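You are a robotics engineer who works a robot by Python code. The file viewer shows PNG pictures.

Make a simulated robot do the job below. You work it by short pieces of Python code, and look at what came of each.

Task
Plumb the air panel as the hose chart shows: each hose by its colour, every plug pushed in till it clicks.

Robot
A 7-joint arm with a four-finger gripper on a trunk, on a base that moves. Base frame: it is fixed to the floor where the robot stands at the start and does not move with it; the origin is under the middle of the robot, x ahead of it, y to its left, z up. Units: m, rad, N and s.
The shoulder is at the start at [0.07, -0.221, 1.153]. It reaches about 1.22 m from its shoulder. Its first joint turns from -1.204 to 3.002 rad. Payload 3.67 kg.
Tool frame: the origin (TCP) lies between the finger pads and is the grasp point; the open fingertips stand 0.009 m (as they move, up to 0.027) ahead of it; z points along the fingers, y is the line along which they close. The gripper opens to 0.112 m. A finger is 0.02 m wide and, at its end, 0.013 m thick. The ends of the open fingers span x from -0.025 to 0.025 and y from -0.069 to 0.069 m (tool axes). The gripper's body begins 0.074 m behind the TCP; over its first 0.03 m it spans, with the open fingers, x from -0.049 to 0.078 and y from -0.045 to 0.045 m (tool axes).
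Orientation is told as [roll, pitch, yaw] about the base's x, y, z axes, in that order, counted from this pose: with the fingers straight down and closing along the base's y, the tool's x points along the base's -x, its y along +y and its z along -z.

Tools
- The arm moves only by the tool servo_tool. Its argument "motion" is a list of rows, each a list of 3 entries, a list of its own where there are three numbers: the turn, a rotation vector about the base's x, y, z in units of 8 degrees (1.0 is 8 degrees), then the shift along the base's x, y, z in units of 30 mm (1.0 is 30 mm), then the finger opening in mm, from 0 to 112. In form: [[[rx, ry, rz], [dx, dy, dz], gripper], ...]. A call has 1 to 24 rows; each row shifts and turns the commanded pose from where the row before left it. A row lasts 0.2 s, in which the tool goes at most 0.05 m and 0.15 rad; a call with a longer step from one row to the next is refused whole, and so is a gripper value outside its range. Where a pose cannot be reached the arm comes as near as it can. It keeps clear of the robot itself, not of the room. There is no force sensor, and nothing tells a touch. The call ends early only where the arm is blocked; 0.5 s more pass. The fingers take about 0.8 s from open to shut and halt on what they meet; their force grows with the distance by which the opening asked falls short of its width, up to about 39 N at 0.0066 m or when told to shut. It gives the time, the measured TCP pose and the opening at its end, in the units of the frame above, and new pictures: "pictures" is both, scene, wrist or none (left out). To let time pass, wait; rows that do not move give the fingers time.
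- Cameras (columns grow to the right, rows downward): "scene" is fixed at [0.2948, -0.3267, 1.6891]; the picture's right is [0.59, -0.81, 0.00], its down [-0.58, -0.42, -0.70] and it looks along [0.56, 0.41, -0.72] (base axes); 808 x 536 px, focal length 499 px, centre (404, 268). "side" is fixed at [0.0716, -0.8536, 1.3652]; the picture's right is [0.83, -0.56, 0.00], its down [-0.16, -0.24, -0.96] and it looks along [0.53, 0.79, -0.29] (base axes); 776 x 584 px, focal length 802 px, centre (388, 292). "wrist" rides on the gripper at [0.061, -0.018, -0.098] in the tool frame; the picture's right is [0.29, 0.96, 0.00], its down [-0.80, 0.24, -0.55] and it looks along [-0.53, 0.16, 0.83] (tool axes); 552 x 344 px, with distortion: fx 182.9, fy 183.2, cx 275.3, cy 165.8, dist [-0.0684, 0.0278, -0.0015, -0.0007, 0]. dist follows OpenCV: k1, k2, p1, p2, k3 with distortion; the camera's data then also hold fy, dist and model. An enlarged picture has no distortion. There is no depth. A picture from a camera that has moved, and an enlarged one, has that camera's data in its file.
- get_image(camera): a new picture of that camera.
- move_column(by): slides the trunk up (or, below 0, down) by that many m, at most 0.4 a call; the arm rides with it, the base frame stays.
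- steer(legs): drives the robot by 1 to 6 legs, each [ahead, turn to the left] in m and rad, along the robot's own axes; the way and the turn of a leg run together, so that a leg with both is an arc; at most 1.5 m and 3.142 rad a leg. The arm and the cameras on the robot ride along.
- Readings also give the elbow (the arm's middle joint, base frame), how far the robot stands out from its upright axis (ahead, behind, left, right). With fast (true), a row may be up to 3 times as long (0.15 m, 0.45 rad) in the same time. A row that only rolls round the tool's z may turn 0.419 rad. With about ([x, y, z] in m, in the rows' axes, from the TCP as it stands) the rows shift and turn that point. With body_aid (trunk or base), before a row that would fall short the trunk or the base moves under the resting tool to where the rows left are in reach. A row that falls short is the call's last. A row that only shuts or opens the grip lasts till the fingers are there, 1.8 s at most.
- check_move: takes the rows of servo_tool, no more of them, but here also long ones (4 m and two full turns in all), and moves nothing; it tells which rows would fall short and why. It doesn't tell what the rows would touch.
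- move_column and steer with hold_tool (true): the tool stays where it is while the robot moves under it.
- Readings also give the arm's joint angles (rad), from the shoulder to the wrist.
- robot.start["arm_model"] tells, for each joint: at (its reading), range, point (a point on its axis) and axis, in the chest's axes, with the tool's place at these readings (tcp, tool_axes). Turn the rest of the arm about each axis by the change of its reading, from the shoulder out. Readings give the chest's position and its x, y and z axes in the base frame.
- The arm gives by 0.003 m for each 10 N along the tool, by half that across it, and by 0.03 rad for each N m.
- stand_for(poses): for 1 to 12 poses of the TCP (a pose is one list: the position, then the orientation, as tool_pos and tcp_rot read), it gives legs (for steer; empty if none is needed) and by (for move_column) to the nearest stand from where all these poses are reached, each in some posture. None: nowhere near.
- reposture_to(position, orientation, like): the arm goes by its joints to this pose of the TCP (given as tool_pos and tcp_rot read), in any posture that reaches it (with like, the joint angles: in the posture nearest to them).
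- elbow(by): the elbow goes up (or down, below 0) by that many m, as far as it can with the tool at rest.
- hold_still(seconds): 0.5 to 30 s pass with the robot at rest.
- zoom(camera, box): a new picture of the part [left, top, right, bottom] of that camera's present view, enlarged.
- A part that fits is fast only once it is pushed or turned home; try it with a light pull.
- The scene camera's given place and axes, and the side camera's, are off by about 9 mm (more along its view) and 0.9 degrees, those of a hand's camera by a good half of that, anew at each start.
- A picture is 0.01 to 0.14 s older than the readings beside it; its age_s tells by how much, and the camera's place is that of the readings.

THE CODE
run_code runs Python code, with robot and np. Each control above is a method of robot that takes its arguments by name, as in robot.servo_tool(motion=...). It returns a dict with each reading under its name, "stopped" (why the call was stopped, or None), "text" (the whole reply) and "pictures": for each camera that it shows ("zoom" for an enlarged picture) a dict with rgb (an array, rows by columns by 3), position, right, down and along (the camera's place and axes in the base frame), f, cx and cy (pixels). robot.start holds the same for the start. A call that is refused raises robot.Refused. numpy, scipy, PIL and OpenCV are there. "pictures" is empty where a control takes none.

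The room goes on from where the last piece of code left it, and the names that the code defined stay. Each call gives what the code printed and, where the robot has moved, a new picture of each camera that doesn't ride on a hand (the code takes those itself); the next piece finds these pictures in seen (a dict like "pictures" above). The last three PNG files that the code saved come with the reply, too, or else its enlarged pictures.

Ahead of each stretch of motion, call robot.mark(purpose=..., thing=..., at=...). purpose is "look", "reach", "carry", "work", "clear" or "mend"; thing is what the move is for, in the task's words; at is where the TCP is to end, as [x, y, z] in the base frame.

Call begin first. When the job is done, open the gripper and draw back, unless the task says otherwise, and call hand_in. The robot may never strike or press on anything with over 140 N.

Request:
begin()

```text
The code runs in /workdir/runs/start0.
t: 0.0
tool_pos: [0.4914, 0.2223, 1.2009]
tcp_rot: [0.0, -0.001, 0.0]
finger_gap: 0.1121
joint angles: [2.927, -0.195, 0.805, 1.833, -0.026, -1.021, 0.836]
elbow: [0.2051, -0.0931, 1.6387]
trunk travel left (down, up): [-0.601, 0.239]
robot x, y, heading: [-0.0024, 0.0021, 0.002]
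stands out: [0.558, 0.28, 0.3, 0.3]
chest position: [-0.0004, -0.0008, 1.1539]
chest axes: [[1.0, 0.0, -0.0001], [0.0, 1.0, 0.0001], [0.0001, -0.0001, 1.0]]
at 0 s; pictures: scene, side
```

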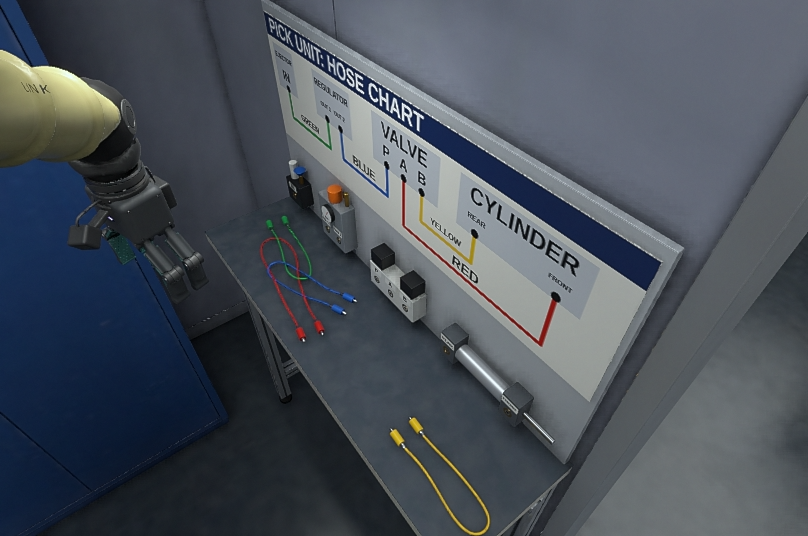

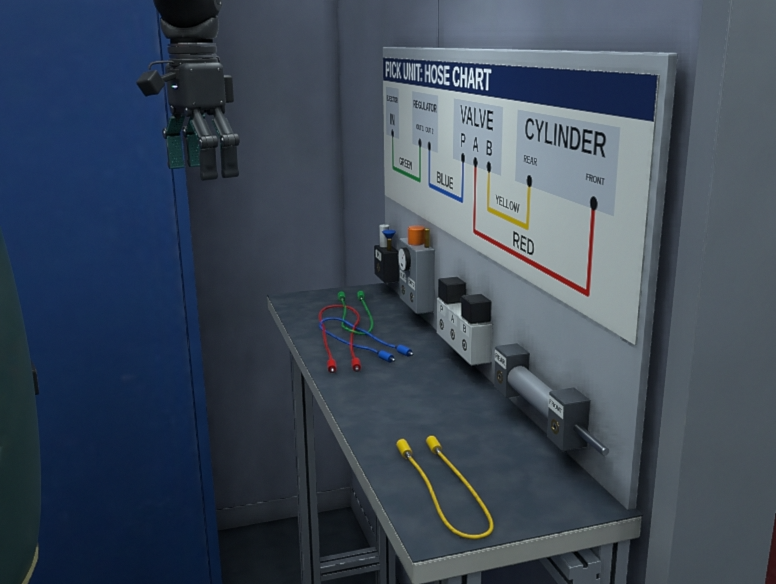

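```python
print(robot.start.keys())
print(robot.start['arm_model'])
print(robot.start['text'])
for k,v in robot.start['pictures'].items():
    print(k,{a:b for a,b in v.items() if a!='rgb'})
from PIL import Image
def save(p,name): Image.fromarray(np.asarray(p['rgb'] if isinstance(p,dict) else p).astype(np.uint8)).save(name)
r=robot.zoom(camera='scene',box=[250,0,450,200]); save(r['pictures']['zoom'],'a.png')
print({a:b for a,b in r['pictures']['zoom'].items() if a!='rgb'}, r['pictures']['zoom']['rgb'].shape)
r=robot.zoom(camera='side',box=[370,60,660,310]); save(r['pictures']['zoom'],'b.png')
r=robot.get_image(camera='wrist'); save(r['pictures']['wrist'],'c.png')
print({a:b for a,b in r['pictures']['wrist'].items() if a!='rgb'})
```

```text
dict_keys(['stopped', 'text', 't', 'tool_pos', 'tcp_rot', 'finger_gap', 'joint angles', 'elbow', 'trunk travel left (down, up)', 'robot x, y, heading', 'stands out', 'chest position', 'chest axes', 'pictures', 'arm_model'])
{'at': [2.92657, -0.1946, 0.80425, 1.8319, -0.02653, -1.02154, 0.83584], 'range': [[-1.15192, 2.96706], [-0.40143, 2.56563], [-2.56563, 2.56563], [0.03491, 2.51327], [-2.86234, 2.86234], [-2.00713, 2.00713], [-3.00197, 3.00197]], 'point': [[0.0699, -0.1361, 0.0001], [0.0699, -0.2214, 0.0001], [0.1025, -0.1912, 0.1496], [0.2023, -0.095, 0.4882], [0.3037, 0.0157, 0.4392], [0.4904, 0.2223, 0.2688], [0.4904, 0.2223, 0.2138]], 'axis': [[0.0, -1.0, 0.0001], [0.977, 0.0, -0.2132], [0.2092, 0.1935, 0.9585], [-0.7323, 0.6806, 0.0224], [0.572, 0.6328, -0.5219], [0.7419, -0.6706, 0.0001], [0.0002, 0.0, -1.0]], 'slides': [False, False, False, False, False, False, False], 'tcp': [0.4905, 0.2223, 0.0473], 'tool_axes': [[-1.0, -0.0001, -0.0002], [-0.0001, 1.0, 0.0], [0.0002, 0.0, -1.0]]}
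t: 0.0
tool_pos: [0.4914, 0.2223, 1.2009]
tcp_rot: [0.0, -0.001, 0.0]
finger_gap: 0.1121
joint angles: [2.927, -0.195, 0.805, 1.833, -0.026, -1.021, 0.836]
elbow: [0.2051, -0.0931, 1.6387]
trunk travel left (down, up): [-0.601, 0.239]
robot x, y, heading: [-0.0024, 0.0021, 0.002]
stands out: [0.558, 0.28, 0.3, 0.3]
chest position: [-0.0004, -0.0008, 1.1539]
chest axes: [[1.0, 0.0, -0.0001], [0.0, 1.0, 0.0001], [0.0001, -0.0001, 1.0]]
scene {'position': array([ 0.2948, -0.3267,  1.6891]), 'right': array([ 0.5931, -0.8052,  0.    ]), 'down': array([-0.5761, -0.4244, -0.6985]), 'along': array([ 0.5624,  0.4143, -0.7156]), 'f': 498.6, 'cx': 404.0, 'cy': 268.0, 'age_s': 0.061}
wrist {'position': array([0.4309, 0.2045, 1.2984]), 'right': array([-2.887e-01,  9.575e-01, -1.000e-04]), 'down': array([0.7968, 0.2402, 0.5544]), 'along': array([ 0.5309,  0.1599, -0.8322]), 'f': 182.9, 'cx': 275.3, 'cy': 165.8, 'fy': 183.2, 'dist': array([-0.0684,  0.0278, -0.0015, -0.0007,  0.    ]), 'model': 'radial', 'age_s': 0.068}
side {'position': array([ 0.0716, -0.8536,  1.3652]), 'right': array([ 0.8293, -0.5588,  0.    ]), 'down': array([-0.1648, -0.2445, -0.9555]), 'along': array([ 0.534 ,  0.7924, -0.2948]), 'f': 802.3, 'cx': 388.0, 'cy': 292.0, 'age_s': 0.091}
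{'position': array([ 0.2948, -0.3267,  1.6891]), 'right': array([ 0.5931, -0.8052,  0.    ]), 'down': array([-0.5761, -0.4244, -0.6985]), 'along': array([ 0.5624,  0.4143, -0.7156]), 'f': 1336.4, 'cx': 548.7, 'cy': 718.2, 'age_s': 0.061} (536, 808, 3)
{'position': array([0.4309, 0.2045, 1.2984]), 'right': array([-2.887e-01,  9.575e-01, -1.000e-04]), 'down': array([0.7968, 0.2402, 0.5544]), 'along': array([ 0.5309,  0.1599, -0.8322]), 'f': 182.9, 'cx': 275.3, 'cy': 165.8, 'fy': 183.2, 'dist': array([-0.0684,  0.0278, -0.0015, -0.0007,  0.    ]), 'model': 'radial', 'age_s': 0.068}
at 0 s; pictures: a.png, b.png, c.png
```

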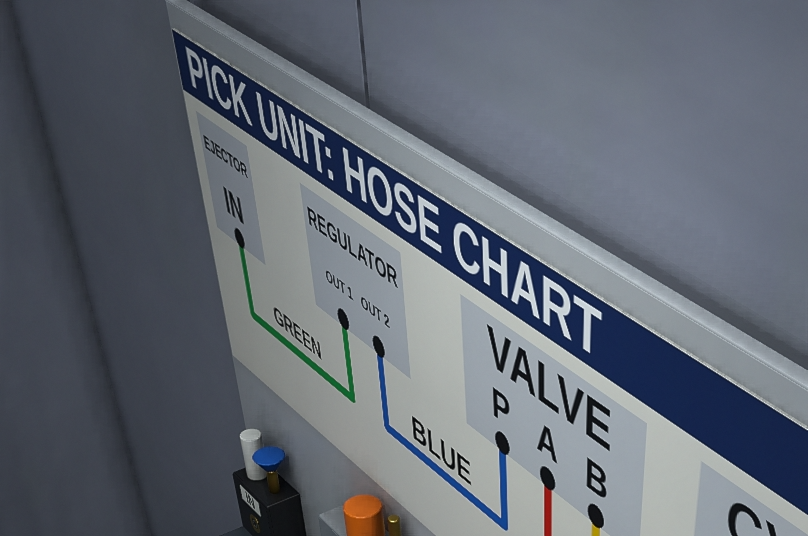

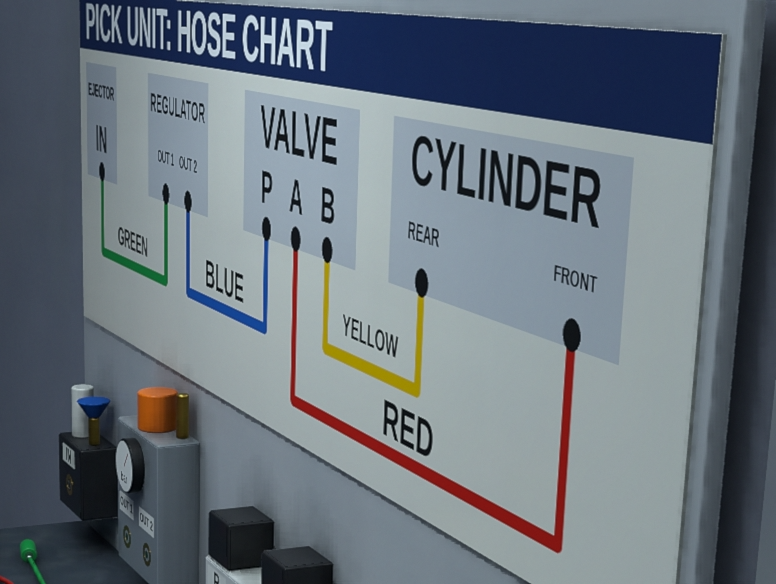

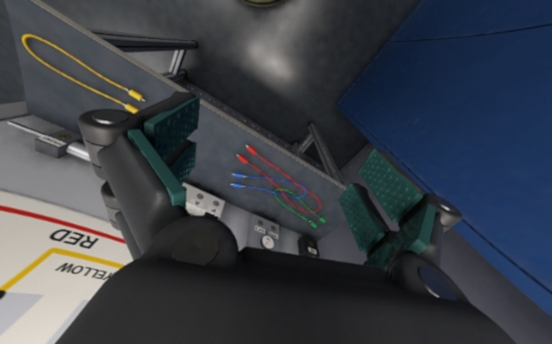

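```python
Z={}
def zoom(cam,box,name):
    r=robot.zoom(camera=cam,box=box); p=r['pictures']['zoom']; Z[name]=p; save(p,name+'.png'); return p
zoom('side',[360,215,460,315],'s1')
zoom('side',[420,270,520,370],'s2')
zoom('side',[480,335,620,465],'s3')
```

```text
at 0 s; pictures: s1.png, s2.png, s3.png
```

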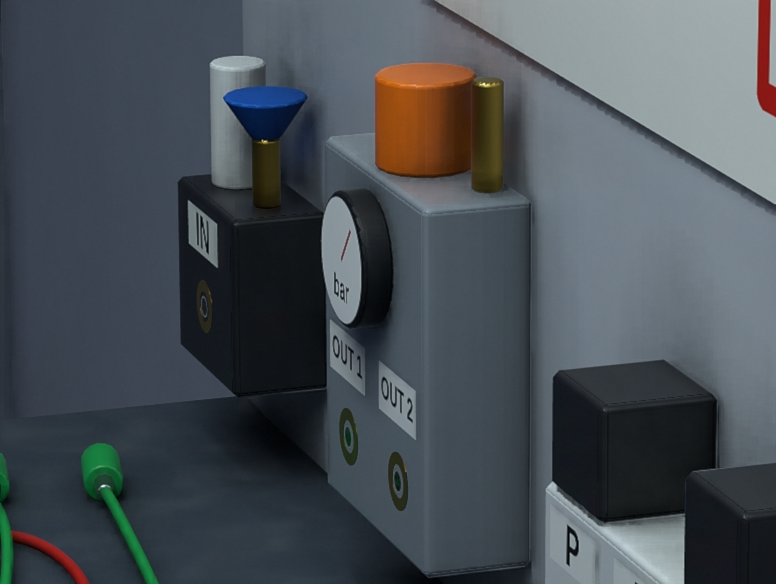

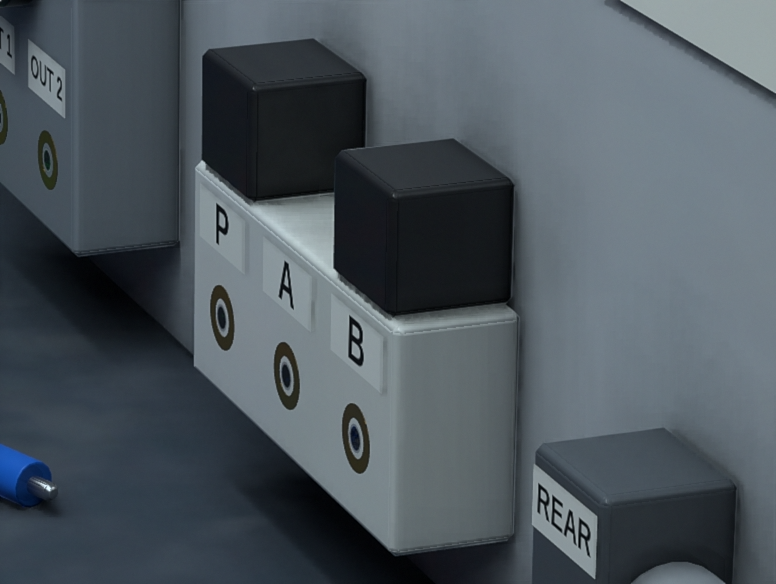

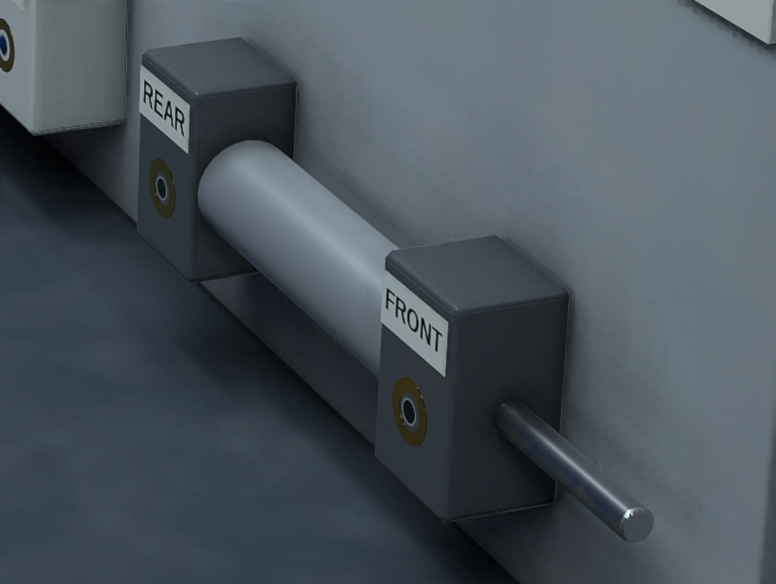

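```python
zoom('scene',[270,155,390,255],'c1')
zoom('scene',[340,235,460,325],'c2')
zoom('scene',[420,315,570,445],'c3')
```

```text
at 0 s; pictures: c1.png, c2.png, c3.png
```

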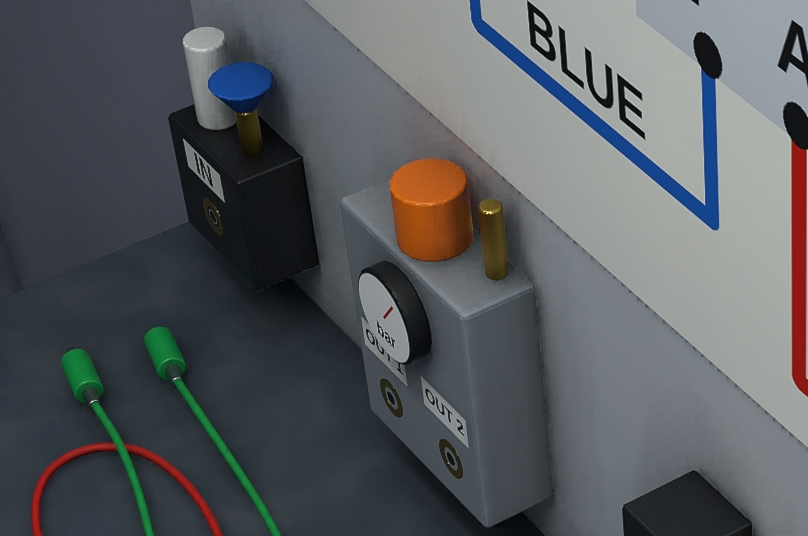

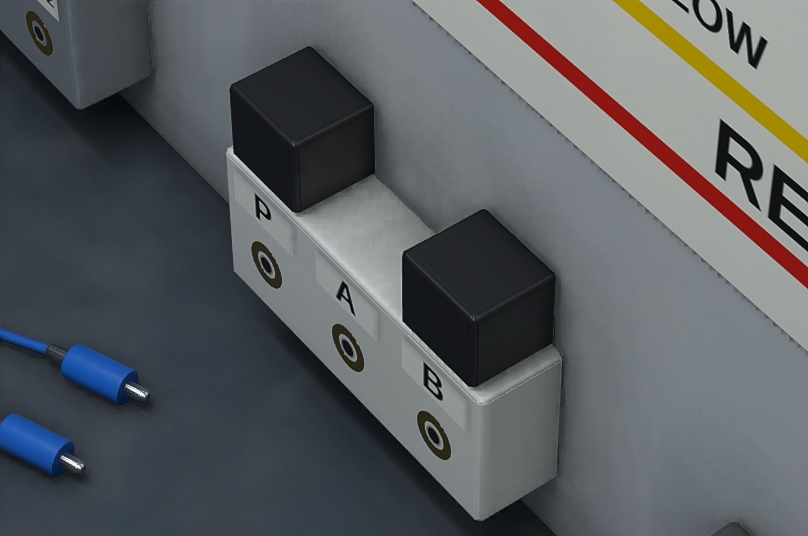

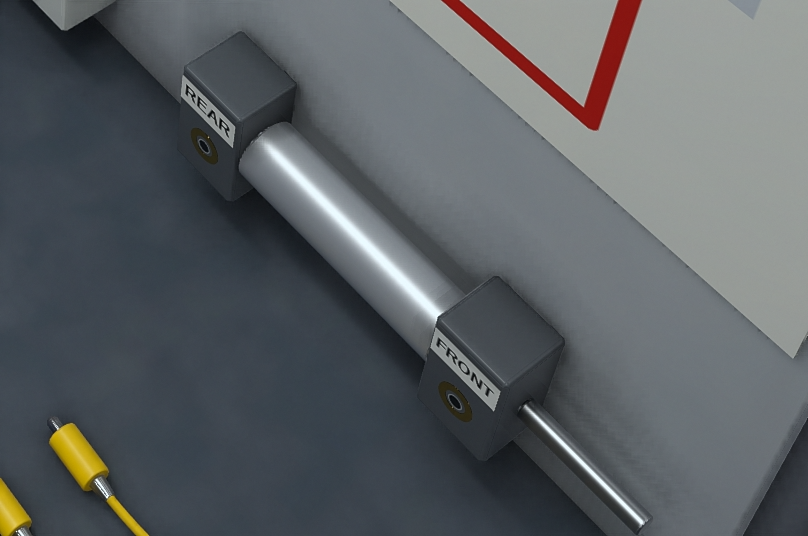

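```python
zoom('scene',[220,205,400,350],'c4')
zoom('side',[295,280,430,385],'s4')
zoom('side',[360,420,520,550],'s5')
```

```text
at 0 s; pictures: c4.png, s4.png, s5.png
```

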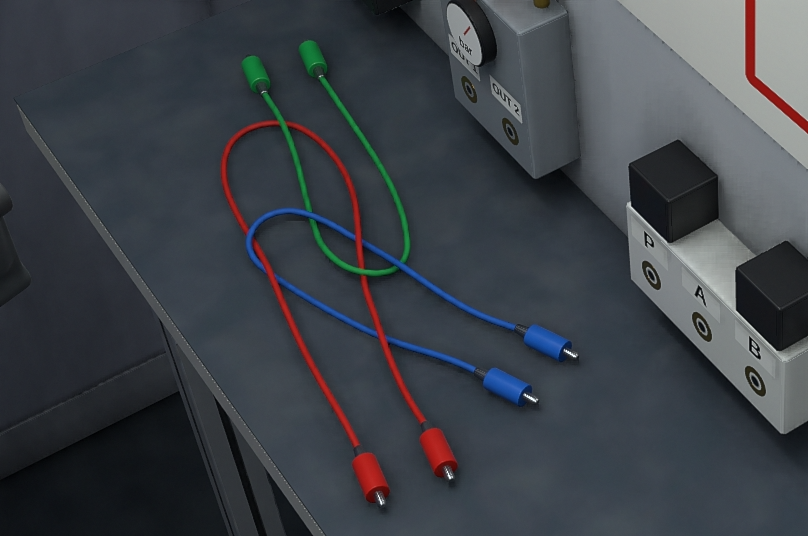

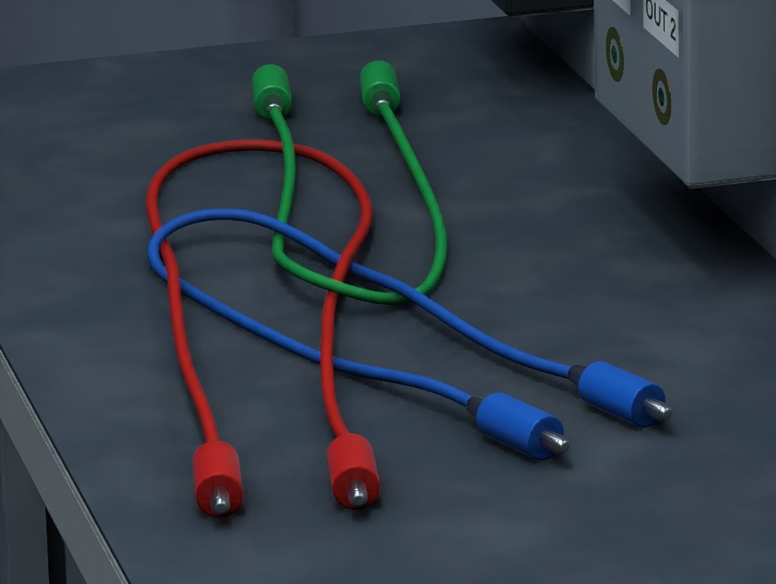

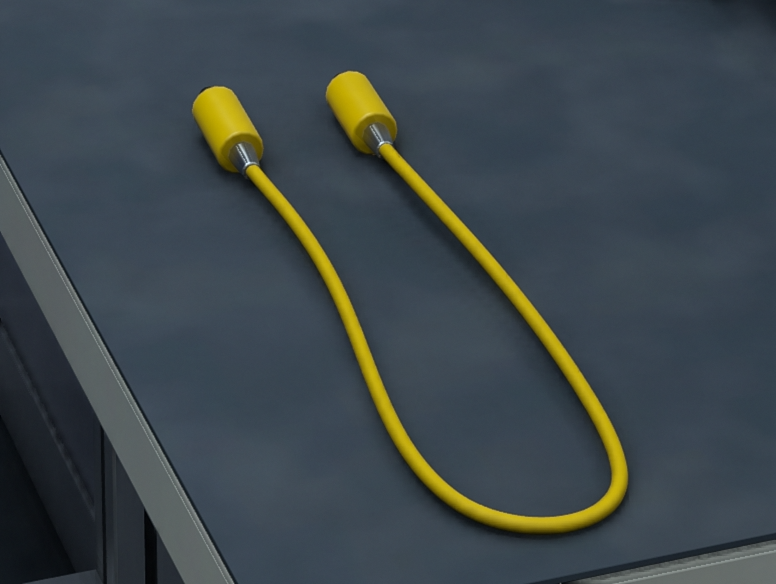

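```python
import cv2
from scipy.spatial.transform import Rotation as Rot
from scipy.optimize import least_squares
np.set_printoptions(precision=4,suppress=True,linewidth=150)
def ray(p,uv):
    u,v=uv
    if p.get('dist') is not None and np.any(p['dist']):
        K=np.array([[p['f'],0,p['cx']],[0,p.get('fy',p['f']),p['cy']],[0,0,1]])
        x,y=cv2.undistortPoints(np.array([[[u,v]]],float),K,np.array(p['dist']))[0,0]
    else:
        x=(u-p['cx'])/p['f']; y=(v-p['cy'])/p.get('fy',p['f'])
    d=np.array(p['along'])+x*np.array(p['right'])+y*np.array(p['down'])
    return np.array(p['position']),d/np.linalg.norm(d)
def tri(*obs):
    A=np.zeros((3,3));b=np.zeros(3);rs=[ray(p,uv) for p,uv in obs]
    for o,d in rs:
        M=np.eye(3)-np.outer(d,d);A+=M;b+=M@o
    X=np.linalg.solve(A,b)
    return X,[np.linalg.norm(np.cross(X-o,d)) for o,d in rs]
pts={'IN':(('s1',(204,306)),('c1',(212,216))),
'OUT1':(('s1',(348,436)),('c1',(391,398))),
'OUT2':(('s1',(398,481)),('c1',(451,459))),
'P':(('s2',(221,318)),('c2',(266,264))),
'A':(('s2',(286,376)),('c2',(348,348))),
'B':(('s2',(355,438)),('c2',(434,435))),
'REAR':(('s3',(162,187)),('c3',(204,146))),
'FRONT':(('s3',(409,411)),('c3',(455,401))),
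'rodtip':(('s3',(637,525)),('c3',(645,526))),
'b1tip':(('s4',(668,413)),('c4',(577,357))),
'b2tip':(('s4',(565,445)),('c4',(538,403))),
'r1tip':(('s4',(221,507)),('c4',(383,504))),
'r2tip':(('s4',(358,498)),('c4',(451,482))),
'b1tail':(('s4',(570,373)),('c4',(516,328))),
'b2tail':(('s4',(469,402)),('c4',(475,371))),
'g1tail':(('s4',(274,109)),('c4',(264,93))),
'g2tail':(('s4',(384,105)),('c4',(322,77))),
}
for k,v in pts.items():
    X,e=tri(*[(Z[n],uv) for n,uv in v]); print(k,X,np.array(e))
for k in Z: print(k,Z[k]['f'],Z[k]['cx'],Z[k]['cy'])
zoom('scene',[370,400,510,536],'c5')
zoom('scene',[60,160,230,320],'c6')
zoom('side',[120,40,270,200],'s6')
```

```text
IN [0.9437 0.4861 0.9241] [0.006 0.006]
OUT1 [0.8992 0.3333 0.9222] [0.0057 0.0057]
OUT2 [0.8858 0.2868 0.9214] [0.0057 0.0057]
P [0.8445 0.1436 0.919 ] [0.0054 0.0054]
A [0.8304 0.0961 0.9187] [0.0054 0.0054]
B [0.8169 0.0494 0.9181] [0.0053 0.0053]
REAR [ 0.7811 -0.073   0.9169] [0.0053 0.0053]
FRONT [ 0.7373 -0.2241  0.9146] [0.005 0.005]
rodtip [ 0.7308 -0.31    0.9202] [0.005 0.005]
b1tip [0.8048 0.1696 0.8661] [0.0057 0.0057]
b2tip [0.7645 0.1652 0.8665] [0.0053 0.0053]
r1tip [0.6615 0.1894 0.8628] [0.0044 0.0044]
r2tip [0.694  0.1679 0.8653] [0.0051 0.0051]
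b1tail [0.7998 0.2136 0.8663] [0.0051 0.0051]
b2tail [0.7605 0.2106 0.8664] [0.005 0.005]
g1tail [0.8555 0.4864 0.8702] [0.0056 0.0056]
g2tail [0.89   0.4664 0.8707] [0.0059 0.0059]
s1 4685.2 259.5 449.7
s2 4685.2 -90.9 128.5
s3 3604.0 -339.8 -193.2
c1 2672.7 800.6 605.7
c2 2969.7 427.8 196.5
c3 2056.0 28.8 -193.8
c4 1843.3 751.5 232.9
s4 4462.1 529.8 66.7
s5 3604.0 154.4 -575.0
at 0 s; pictures: c5.png, c6.png, s6.png
```

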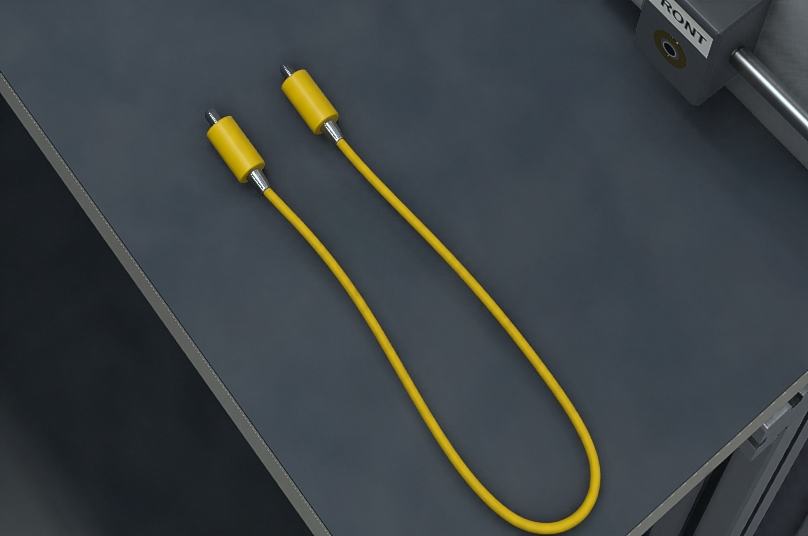

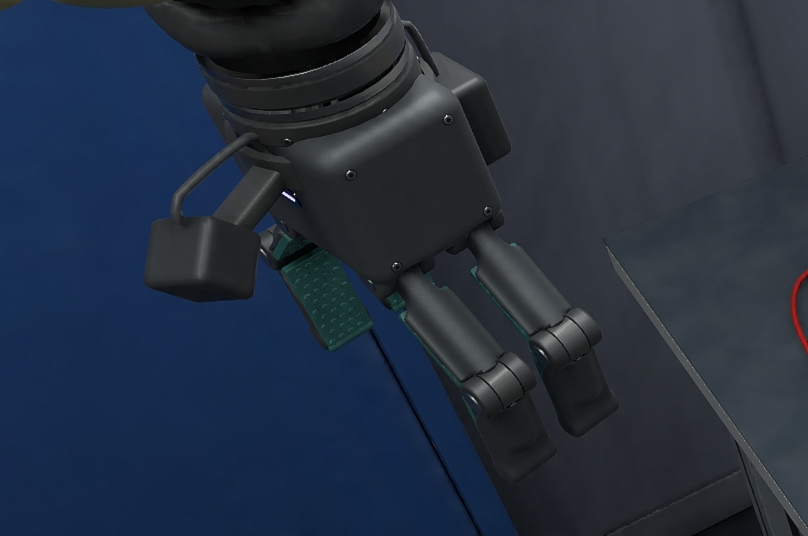

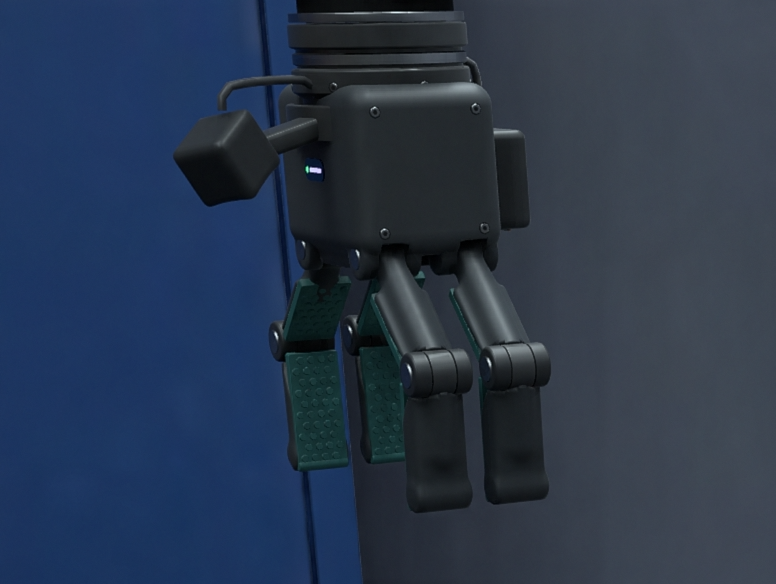

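```python
S0=robot.start
def zoom(cam,box,name):
    r=robot.zoom(camera=cam,box=[int(round(b)) for b in box]); p=r['pictures']['zoom']; p['cam']=cam
    p['pose']=(np.array(r['tool_pos']),np.array(r['tcp_rot'])) if 'tool_pos' in r else (np.array(CUR['tool_pos']),np.array(CUR['tcp_rot']))
    Z[name]=p; save(p,name+'.png'); return p
CUR=S0
for k in Z:
    Z[k]['cam']='side' if k[0]=='s' else 'scene'; Z[k]['pose']=(np.array(S0['tool_pos']),np.array(S0['tcp_rot']))
zoom('wrist',[220,135,340,235],'w1')
zoom('wrist',[180,175,330,265],'w2')
zoom('wrist',[80,65,180,130],'w3')
r=robot.zoom(camera='wrist',box=[80,65,180,130]); print(r.keys()); print(r['text'])
for k in ['w1','w2','w3']: print({a:b for a,b in Z[k].items() if a!='rgb'})
```

```text
dict_keys(['stopped', 'text', '5.09 times; it has an f, cx and cy of its own', 'pictures'])
5.09 times; it has an f, cx and cy of its own
{'position': array([0.4309, 0.2045, 1.2984]), 'right': array([-0.2887,  0.9575, -0.0001]), 'down': array([0.7968, 0.2402, 0.5544]), 'along': array([ 0.5309,  0.1599, -0.8322]), 'f': 624.9, 'cx': 259.1, 'cy': 105.7, 'age_s': 0.068, 'cam': 'wrist', 'pose': (array([0.4914, 0.2223, 1.2009]), array([ 0.   , -0.001,  0.   ]))}
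{'position': array([0.4309, 0.2045, 1.2984]), 'right': array([-0.2887,  0.9575, -0.0001]), 'down': array([0.7968, 0.2402, 0.5544]), 'along': array([ 0.5309,  0.1599, -0.8322]), 'f': 653.4, 'cx': 351.4, 'cy': -26.3, 'age_s': 0.068, 'cam': 'wrist', 'pose': (array([0.4914, 0.2223, 1.2009]), array([ 0.   , -0.001,  0.   ]))}
{'position': array([0.4309, 0.2045, 1.2984]), 'right': array([-0.2887,  0.9575, -0.0001]), 'down': array([0.7968, 0.2402, 0.5544]), 'along': array([ 0.5309,  0.1599, -0.8322]), 'f': 931.7, 'cx': 1040.7, 'cy': 531.4, 'age_s': 0.068, 'cam': 'wrist', 'pose': (array([0.4914, 0.2223, 1.2009]), array([ 0.   , -0.001,  0.   ]))}
at 0 s; pictures: w1.png, w2.png, w3.png
```

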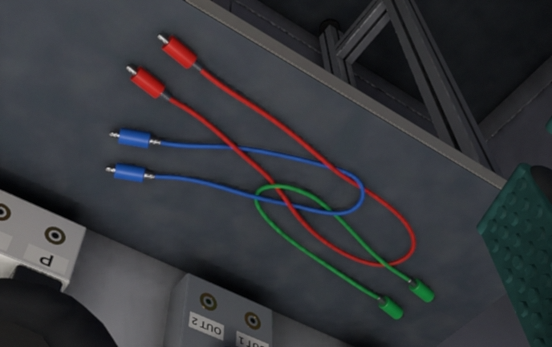

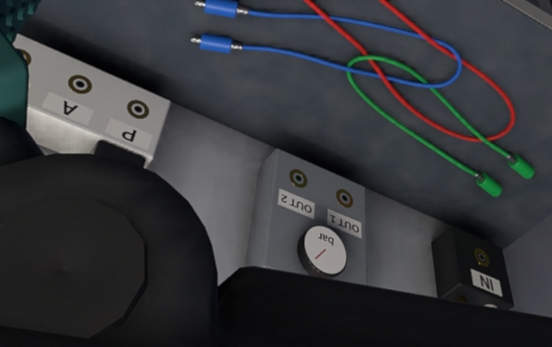

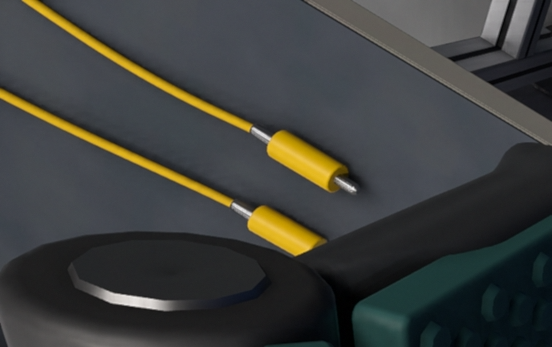

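```python
zoom('side',[130,55,260,152],'g1')
zoom('side',[140,100,270,197],'g2')
zoom('scene',[85,190,235,310],'g3')
```

```text
at 0 s; pictures: g1.png, g2.png, g3.png
```

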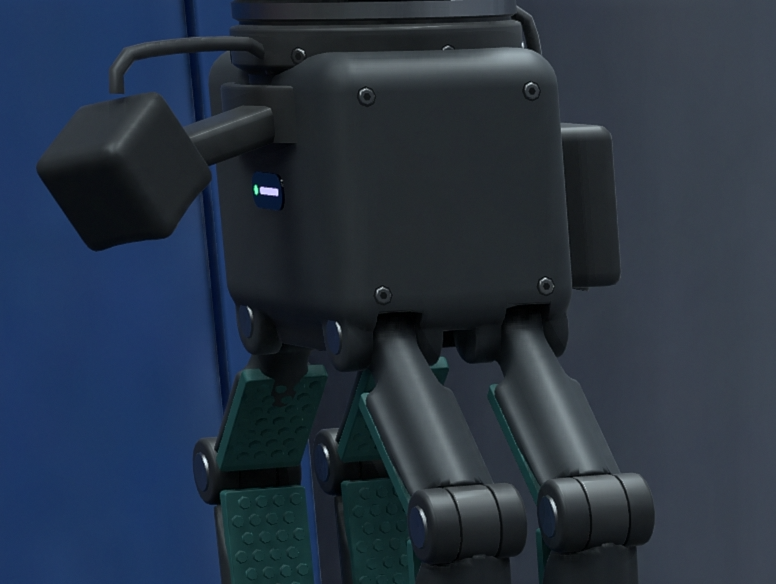

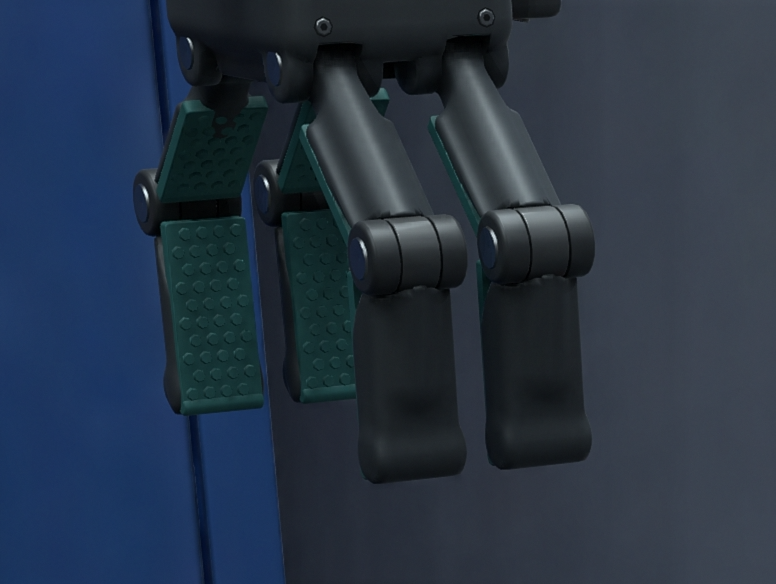

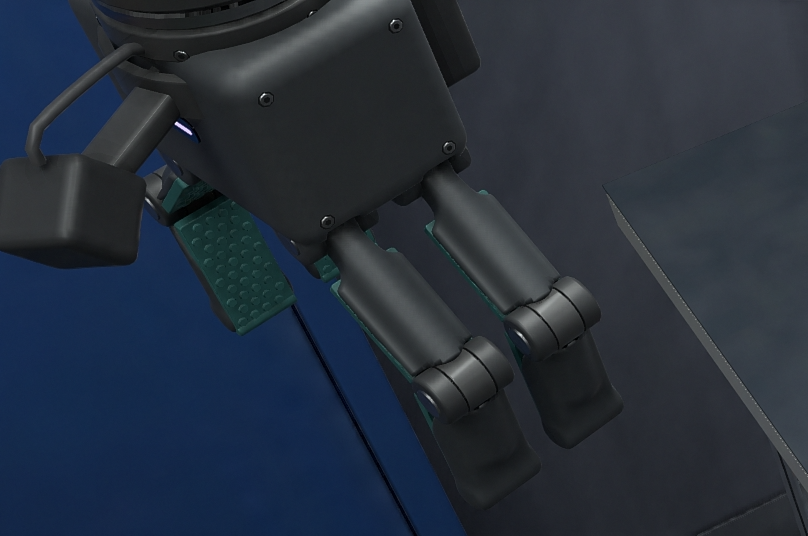

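```python
zoom('scene',[240,225,340,310],'x1')
zoom('wrist',[255,165,335,225],'x2')
im=cv2.resize(Z['x2']['rgb'],None,fx=2,fy=2,interpolation=cv2.INTER_CUBIC); save(im,'x2b.png')
```

```text
at 0 s; pictures: x1.png, x2.png, x2b.png
```

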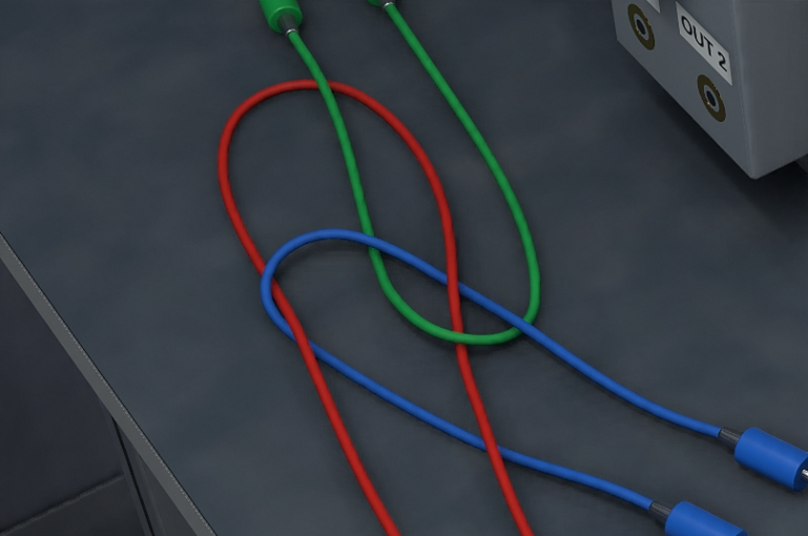

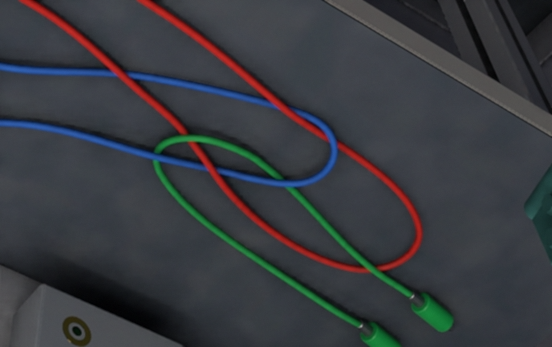

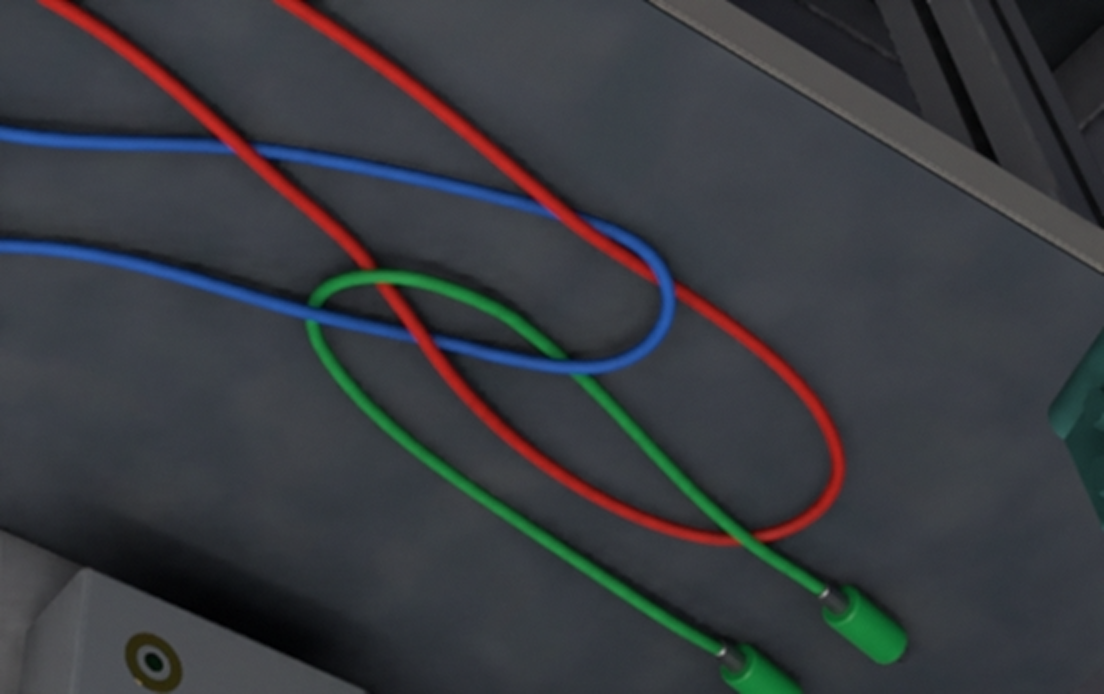

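```python
R0=np.diag([-1.,1,-1])
def Rtool(rpy): return Rot.from_euler('xyz',rpy).as_matrix()@R0
def rpy_of(R): return Rot.from_matrix(R@R0.T).as_euler('xyz')
def ring_center(name,uv,rad,show=False):
    # centre of the brass ring: fit an ellipse to its outer edge
    im=Z[name]['rgb'].astype(np.float32); u,v=int(uv[0]),int(uv[1])
    x0,y0=max(u-rad,0),max(v-rad,0)
    sub=cv2.GaussianBlur(im[y0:v+rad,x0:u+rad],(0,0),0.8)
    s=(sub[...,0]+sub[...,1])/2-sub[...,2]; s=s/(sub.mean(2)+10)
    thr=(np.percentile(s,97)+np.median(s))/2
    m=(s>thr).astype(np.uint8)
    m=cv2.morphologyEx(m,cv2.MORPH_CLOSE,np.ones((3,3),np.uint8))
    cs,_=cv2.findContours(m,cv2.RETR_EXTERNAL,cv2.CHAIN_APPROX_NONE)
    c=max(cs,key=lambda c:len(c)); h=cv2.convexHull(c)
    mm=np.zeros_like(m); cv2.fillConvexPoly(mm,h,1); M=cv2.moments(mm,True)
    return (x0+M['m10']/M['m00'],y0+M['m01']/M['m00']),cv2.fitEllipse(h)[1]
OBS=[]  # (picture, point name, uv, sigma px)
ports=['IN','OUT1','OUT2','P','A','B','REAR','FRONT']
for k in ports:
    for n,uv in pts[k]:
        c,ax=ring_center(n,uv,40 if n[0]=='s' else 32); print(k,n,uv,np.round(c,1),np.round(ax,1))
for k,n,uv in [('P','w1',(55,235)),('OUT2','w1',(208,301)),('OUT1','w1',(252,320)),('A','w2',(79,84)),('P','w2',(137,109)),('OUT2','w2',(298,178)),('OUT1','w2',(344,198)),('IN','w2',(481,257))]:
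    c,ax=ring_center(n,uv,18); print(k,n,uv,np.round(c,1),np.round(ax,1))
```

```text
IN s1 (204, 306) [204.3 305.6] [16.7 53.4]
IN c1 (212, 216) [213.1 216. ] [14.9 40.5]
OUT1 s1 (348, 436) [348.2 436. ] [17.2 55.8]
OUT1 c1 (391, 398) [390.8 397.4] [13.8 41.7]
OUT2 s1 (398, 481) [397.7 480.6] [17.9 57.6]
OUT2 c1 (451, 459) [450.7 458.3] [14.6 42. ]
P s2 (221, 318) [221.7 316.9] [20.8 63.5]
P c2 (266, 264) [266.3 264. ] [18.2 49.9]
A s2 (286, 376) [286.4 375.1] [22.6 65.3]
A c2 (348, 348) [347.8 347.3] [19.3 51. ]
B s2 (355, 438) [355.6 438.1] [24.3 68.4]
B c2 (434, 435) [433.7 434.9] [20.  52.9]
REAR s3 (162, 187) [161.8 187.8] [24.  59.5]
REAR c3 (204, 146) [204.  145.3] [17.4 40.7]
FRONT s3 (409, 411) [409.2 410.9] [31.1 69.4]
FRONT c3 (455, 401) [455.  401.4] [19.8 47.3]
P w1 (55, 235) [ 54.4 235.1] [15.4 20.4]
OUT2 w1 (208, 301) [207.9 301.4] [13.9 19.3]
OUT1 w1 (252, 320) [252.3 320.4] [12.7 19.4]
A w2 (79, 84) [79.5 84. ] [16.4 22.4]
P w2 (137, 109) [137.5 109. ] [15.8 21.3]
OUT2 w2 (298, 178) [298.  178.1] [14.7 19.9]
OUT1 w2 (344, 198) [344.1 197.9] [13.4 20.1]
IN w2 (481, 257) [481.  257.1] [13.6 21.9]
at 0 s; pictures: none, as the robot has not moved
```

```python
for k in ports:
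    for n,uv in pts[k]:
        c,ax=ring_center(n,uv,40 if n[0]=='s' else 32); OBS.append((n,k,(c[0]+.5,c[1]+.5),0.7))
for k,n,uv in [('P','w1',(55,235)),('OUT2','w1',(208,301)),('OUT1','w1',(252,320)),('A','w2',(79,84)),('P','w2',(137,109)),('OUT2','w2',(298,178)),('OUT1','w2',(344,198)),('IN','w2',(481,257))]:
    c,ax=ring_center(n,uv,18); OBS.append((n,k,(c[0]+.5,c[1]+.5),0.5))
zoom('scene',[270,70,450,210],'d1')
zoom('side',[380,110,620,230],'d2')
zoom('scene',[450,210,600,360],'d3')
```

```text
at 0 s; pictures: d1.png, d2.png, d3.png
```

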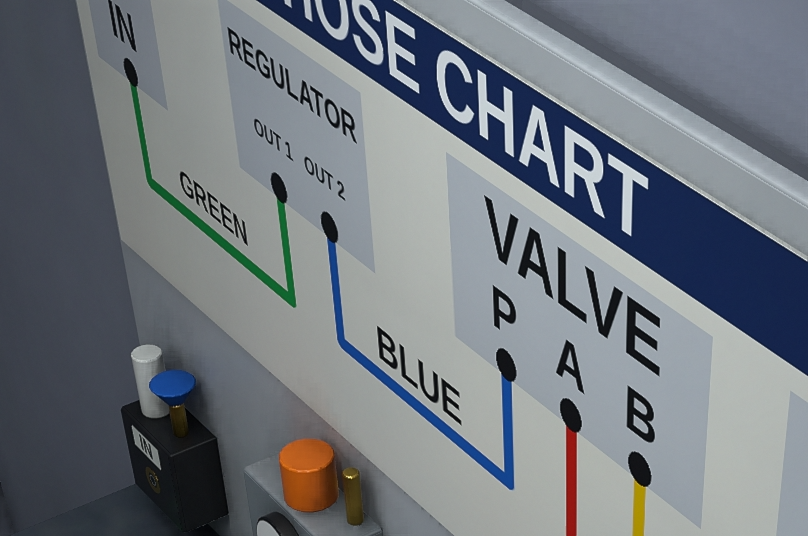

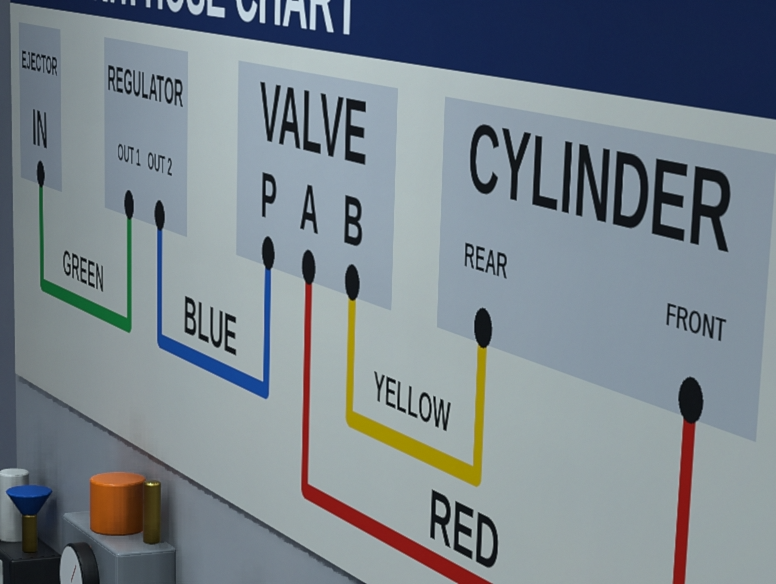

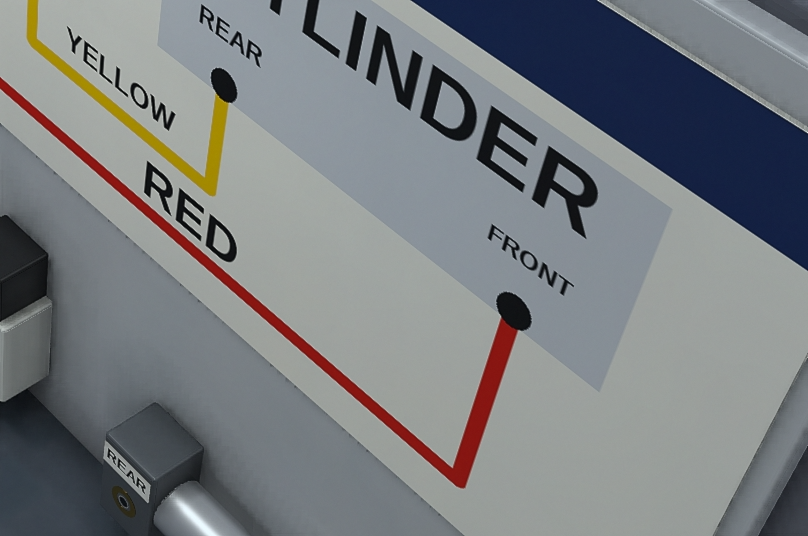

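```python
def dot_center(name,uv,rad):
    im=Z[name]['rgb'].astype(np.float32); u,v=int(uv[0]),int(uv[1]); x0,y0=u-rad,v-rad
    sub=im[y0:v+rad,x0:u+rad]; m=(sub.max(2)<55).astype(np.uint8)
    n,lab=cv2.connectedComponents(m); m=(lab==lab[rad,rad]).astype(np.uint8); M=cv2.moments(m,True)
    return (x0+M['m10']/M['m00']+.5,y0+M['m01']/M['m00']+.5)
for k,a,b in [('IN',('d1',(131,71)),(40,173)),('OUT1',('d1',(279,187)),(129,203)),('OUT2',('d1',(329,227)),(159,214)),('P',('d1',(506,364)),(268,252)),('A',('d1',(571,414)),(308,267)),('B',('d1',(640,468)),(352,281)),('REAR',('d3',(224,85)),(483,327)),('FRONT',('d3',(513,311)),(690,399))]:
    OBS.append((a[0],'dot'+k,dot_center(a[0],a[1],26),0.7)); OBS.append(('d2','dot'+k,dot_center('d2',b,26),0.7))
# plug features shared by the three cameras
for n,k,uv in [('s4','b1tail',(570,373)),('c4','b1tail',(516,328)),('w1','b1tail',(155,178)),('s4','b2tail',(469,402)),('c4','b2tail',(475,371)),('w1','b2tail',(161,143)),
  ('s4','g1tail',(274,109)),('c4','g1tail',(264,93)),('x2','g1tail',(410.5,296.5)),('s4','g2tail',(384,105)),('c4','g2tail',(322,77)),('x2','g2tail',(360.5,325)),
  ('s5','y1tail',(251,169)),('c5','y1tail',(266,190)),('w3','y1tail',(251,129)),('s5','y2tail',(384,148)),('c5','y2tail',(339,141)),('w3','y2tail',(231,205))]:
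    OBS.append((n,k,uv,1.5))
# tool features: name -> (symmetry group, sx, sy)
TF={'S1':('Stop',1,-1),'S2':('Stop',-1,-1),'S3':('Sbot',1,-1),'S4':('Sbot',-1,-1),'S1p':('Stop',1,1),'S2p':('Stop',-1,1),'S3p':('Sbot',1,1),'S4p':('Sbot',-1,1),
    'K1':('Ka',1,1),'K3':('Ka',1,-1),'K2':('Kb',1,1),'K4':('Kb',1,-1),'T1':('Ta',1,1),'T2':('Tb',1,1)}
TG={'Stop':[0.02,0.035,-0.13],'Sbot':[0.02,0.035,-0.08],'Ka':[0.027,0.062,-0.035],'Kb':[-0.003,0.062,-0.035],'Ta':[0.025,0.056,0.009],'Tb':[0.005,0.056,0.009]}
TPRI={'Ta':0.0012,'Tb':0.0012}
for n,k,uv,s in [('g1','S1',(366,96),1),('g1','S2',(531.5,91),1),('g1','S3',(383,295),1),('g1','S4',(545.5,286),1),('g3','S1',(266,99.5),1),('g3','S2',(395.5,26),1),('g3','S3',(328,221.5),1),('g3','S4',(449,148),1),
  ('g2','K1',(142,202),2),('g2','K2',(263,192),2),('g2','K3',(357,260),2),('g2','K4',(488,248),2),('g3','K3',(428,404),2),('g3','K4',(517,341),2),
  ('g2','T1',(182,413),3),('g2','T2',(262,406),3),('g3','T1',(241,333),3),('g3','T2',(297,301),3)]:
    OBS.append((n,k,uv,s))
CAL={c:np.zeros(6) for c in ['scene','side','wrist']}
def camRT(p,cal=None,dpose=None):
    cal=CAL if cal is None else cal
    R=np.stack([p['right'],p['down'],p['along']],1).astype(float); U,_,Vt=np.linalg.svd(R); R=U@Vt
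    c=cal[p['cam']]; o=np.array(p['position'])+R@c[:3]; R=R@Rot.from_rotvec(c[3:]).as_matrix()
    if dpose is not None and p['cam']=='wrist':
        D=Rot.from_rotvec(dpose[3:]).as_matrix(); t=p['pose'][0]; o=t+dpose[:3]+D@(o-t); R=D@R
    return o,R
def proj(p,X,cal=None,dpose=None):
    o,R=camRT(p,cal,dpose); q=(np.asarray(X)-o)@R
    x=q[...,0]/q[...,2]; y=q[...,1]/q[...,2]
    if p.get('dist') is not None:
        k1,k2,p1,p2,k3=p['dist']; r2=x*x+y*y; g=1+k1*r2+k2*r2*r2
        x,y=x*g+2*p1*x*y+p2*(r2+2*x*x),y*g+p1*(r2+2*y*y)+2*p2*x*y
    return np.stack([p['f']*x+p['cx'],p.get('fy',p['f'])*y+p['cy']],-1)
def ray(p,uv):
    u,v=uv
    if p.get('dist') is not None:
        K=np.array([[p['f'],0,p['cx']],[0,p.get('fy',p['f']),p['cy']],[0,0,1]])
        x,y=cv2.undistortPoints(np.array([[[u,v]]],float),K,np.array(p['dist']))[0,0]
    else: x=(u-p['cx'])/p['f']; y=(v-p['cy'])/p['f']
    o,R=camRT(p); d=R@np.array([x,y,1.]); return o,d/np.linalg.norm(d)
def onz(p,uv,z):
    o,d=ray(p,uv); return o+d*(z-o[2])/d[2]
W={}
def pkey(p): return tuple(np.round(np.r_[p['pose'][0],p['pose'][1]],4))
def bundle(verbose=True,sp=0.0005,sr=0.002):
    global DP
    wn=sorted({k for _,k,_,_ in OBS if k not in TF}); gn=list(TG); cn=list(CAL)
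    for k in wn:
        if k not in W: W[k]=tri(*[(Z[n],uv) for n,kk,uv,_ in OBS if kk==k])[0]
    pk=sorted({pkey(Z[n]) for n,k,_,_ in OBS if k in TF or Z[n]['cam']=='wrist'})
    x0=np.r_[np.concatenate([CAL[c] for c in cn]),np.concatenate([W[k] for k in wn]),np.concatenate([TG[g] for g in gn]),np.zeros(6*len(pk))]
    def unpack(x):
        i=0; cal={c:x[6*j:6*j+6] for j,c in enumerate(cn)}; i=18
        w={k:x[i+3*j:i+3*j+3] for j,k in enumerate(wn)}; i+=3*len(wn)
        g={k:x[i+3*j:i+3*j+3] for j,k in enumerate(gn)}; i+=3*len(gn)
        d={k:x[i+6*j:i+6*j+6] for j,k in enumerate(pk)}
        return cal,w,g,d
    RT={n:Rtool(Z[n]['pose'][1]) for n in {o[0] for o in OBS}}; PK={n:pkey(Z[n]) for n in RT}
    def res(x,raw=False):
        cal,w,g,d=unpack(x); r=[]
        C={n:camRT(Z[n],cal,d.get(PK[n])) for n in RT}
        D={k:Rot.from_rotvec(v[3:]).as_matrix() for k,v in d.items()}
        for n,k,uv,s in OBS:
            p=Z[n]
            if k in TF:
                gg,sx,sy=TF[k]; X=p['pose'][0]+d[PK[n]][:3]+D[PK[n]]@RT[n]@(g[gg]*[sx,sy,1])
            else: X=w[k]
            o,R=C[n]; q=(X-o)@R
            r+= [(p['f']*q[0]/q[2]+p['cx']-uv[0])/s,(p['f']*q[1]/q[2]+p['cy']-uv[1])/s]
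        if raw: return np.array(r).reshape(-1,2)
        for c in cn:
            f=0.55 if c=='wrist' else 1
            r+=list(cal[c][:3]/(f*np.array([.006,.006,.009])))+list(cal[c][3:]/(f*0.011))
        for k in pk: r+=list(d[k][:3]/sp)+list(d[k][3:]/sr)
        for k in gn:
            if k in TPRI: r+=list((g[k]-TG0[k])/TPRI[k])
            else: r+=list((g[k]-TG0[k])/0.05)
        r+=list((g['Stop'][:2]-g['Sbot'][:2])/0.0002)
        # level, straight rows of ports and of chart dots
        for pre in ['','dot']:
            P=np.array([w[pre+k] for k in ports]); r+=list((P[:,2]-P[:,2].mean())/0.0002)
        Pd=np.array([w['dot'+k] for k in ports]); t=Pd[-1]-Pd[0]; t/=np.linalg.norm(t); nn=np.array([-t[1],t[0],0])
        r+=list(((Pd-Pd.mean(0))@nn)/0.0002)
        zt=np.array([w[k][2] for k in ['b1tail','b2tail','g1tail','g2tail','y1tail','y2tail']]); r+=list((zt-zt.mean())/0.0007)
        return np.array(r)
    s=least_squares(res,x0,x_scale=0.001,loss='soft_l1',f_scale=2.)
    cal,w,g,d=unpack(s.x); CAL.update(cal); W.update(w); TG.update(g); DP=d
    cov=np.linalg.inv(s.jac.T@s.jac); sd=unpack(np.sqrt(np.diag(cov)))
    rr=res(s.x,True)
    if verbose:
        print('cost',s.cost,len(s.fun)-len(s.x))
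        for c in cn: print(c,cal[c])
        for k in wn:
            if not k.startswith('dot'): print(k,w[k],sd[1][k])
        for k in gn: print(k,g[k])
        for k in pk: print(np.array(k),d[k])
        for o,e in zip(OBS,rr):
            if np.abs(e).max()>2.2: print('big',o,e)
TG0={k:np.array(v) for k,v in TG.items()}
bundle()
```

```text
cost 9.140903382396983 118
scene [ 0.0042  0.0018 -0.001   0.0077  0.0068  0.0031]
side [ 0.0034 -0.0031  0.0066 -0.006   0.0011  0.0106]
wrist [-0.0031 -0.0017  0.0004 -0.0012  0.0007 -0.0031]
A [0.8442 0.0988 0.9107] [0.0028 0.0021 0.0025]
B [0.8294 0.0509 0.9106] [0.0027 0.0022 0.0025]
FRONT [ 0.7442 -0.2266  0.9107] [0.0024 0.0033 0.0026]
IN [0.9677 0.501  0.9107] [0.004  0.0036 0.0026]
OUT1 [0.9192 0.3431 0.9106] [0.0035 0.0027 0.0026]
OUT2 [0.9045 0.2952 0.9106] [0.0033 0.0025 0.0026]
P [0.8589 0.1468 0.9107] [0.0029 0.0021 0.0025]
REAR [ 0.7912 -0.0735  0.9106] [0.0025 0.0026 0.0026]
b1tail [0.814  0.2183 0.8577] [0.0029 0.0024 0.0028]
b2tail [0.7742 0.2154 0.8579] [0.0026 0.0023 0.0028]
g1tail [0.8757 0.4994 0.858 ] [0.0036 0.0037 0.0028]
g2tail [0.9112 0.48   0.8578] [0.0038 0.0036 0.0028]
y1tail [ 0.6096 -0.1083  0.8576] [0.0019 0.0026 0.0027]
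y2tail [ 0.6471 -0.1215  0.8581] [0.002  0.0027 0.0028]
Stop [ 0.019   0.0405 -0.129 ]
Sbot [ 0.019   0.0405 -0.087 ]
Ka [ 0.0262  0.0686 -0.0398]
Kb [-0.0038  0.0683 -0.04  ]
Ta [0.0249 0.0566 0.0088]
Tb [0.0052 0.0563 0.0091]
[ 0.4914  0.2223  1.2009  0.     -0.001   0.    ] [-0.      0.     -0.      0.0011 -0.0007 -0.0003]
at 0 s; pictures: none, as the robot has not moved
```

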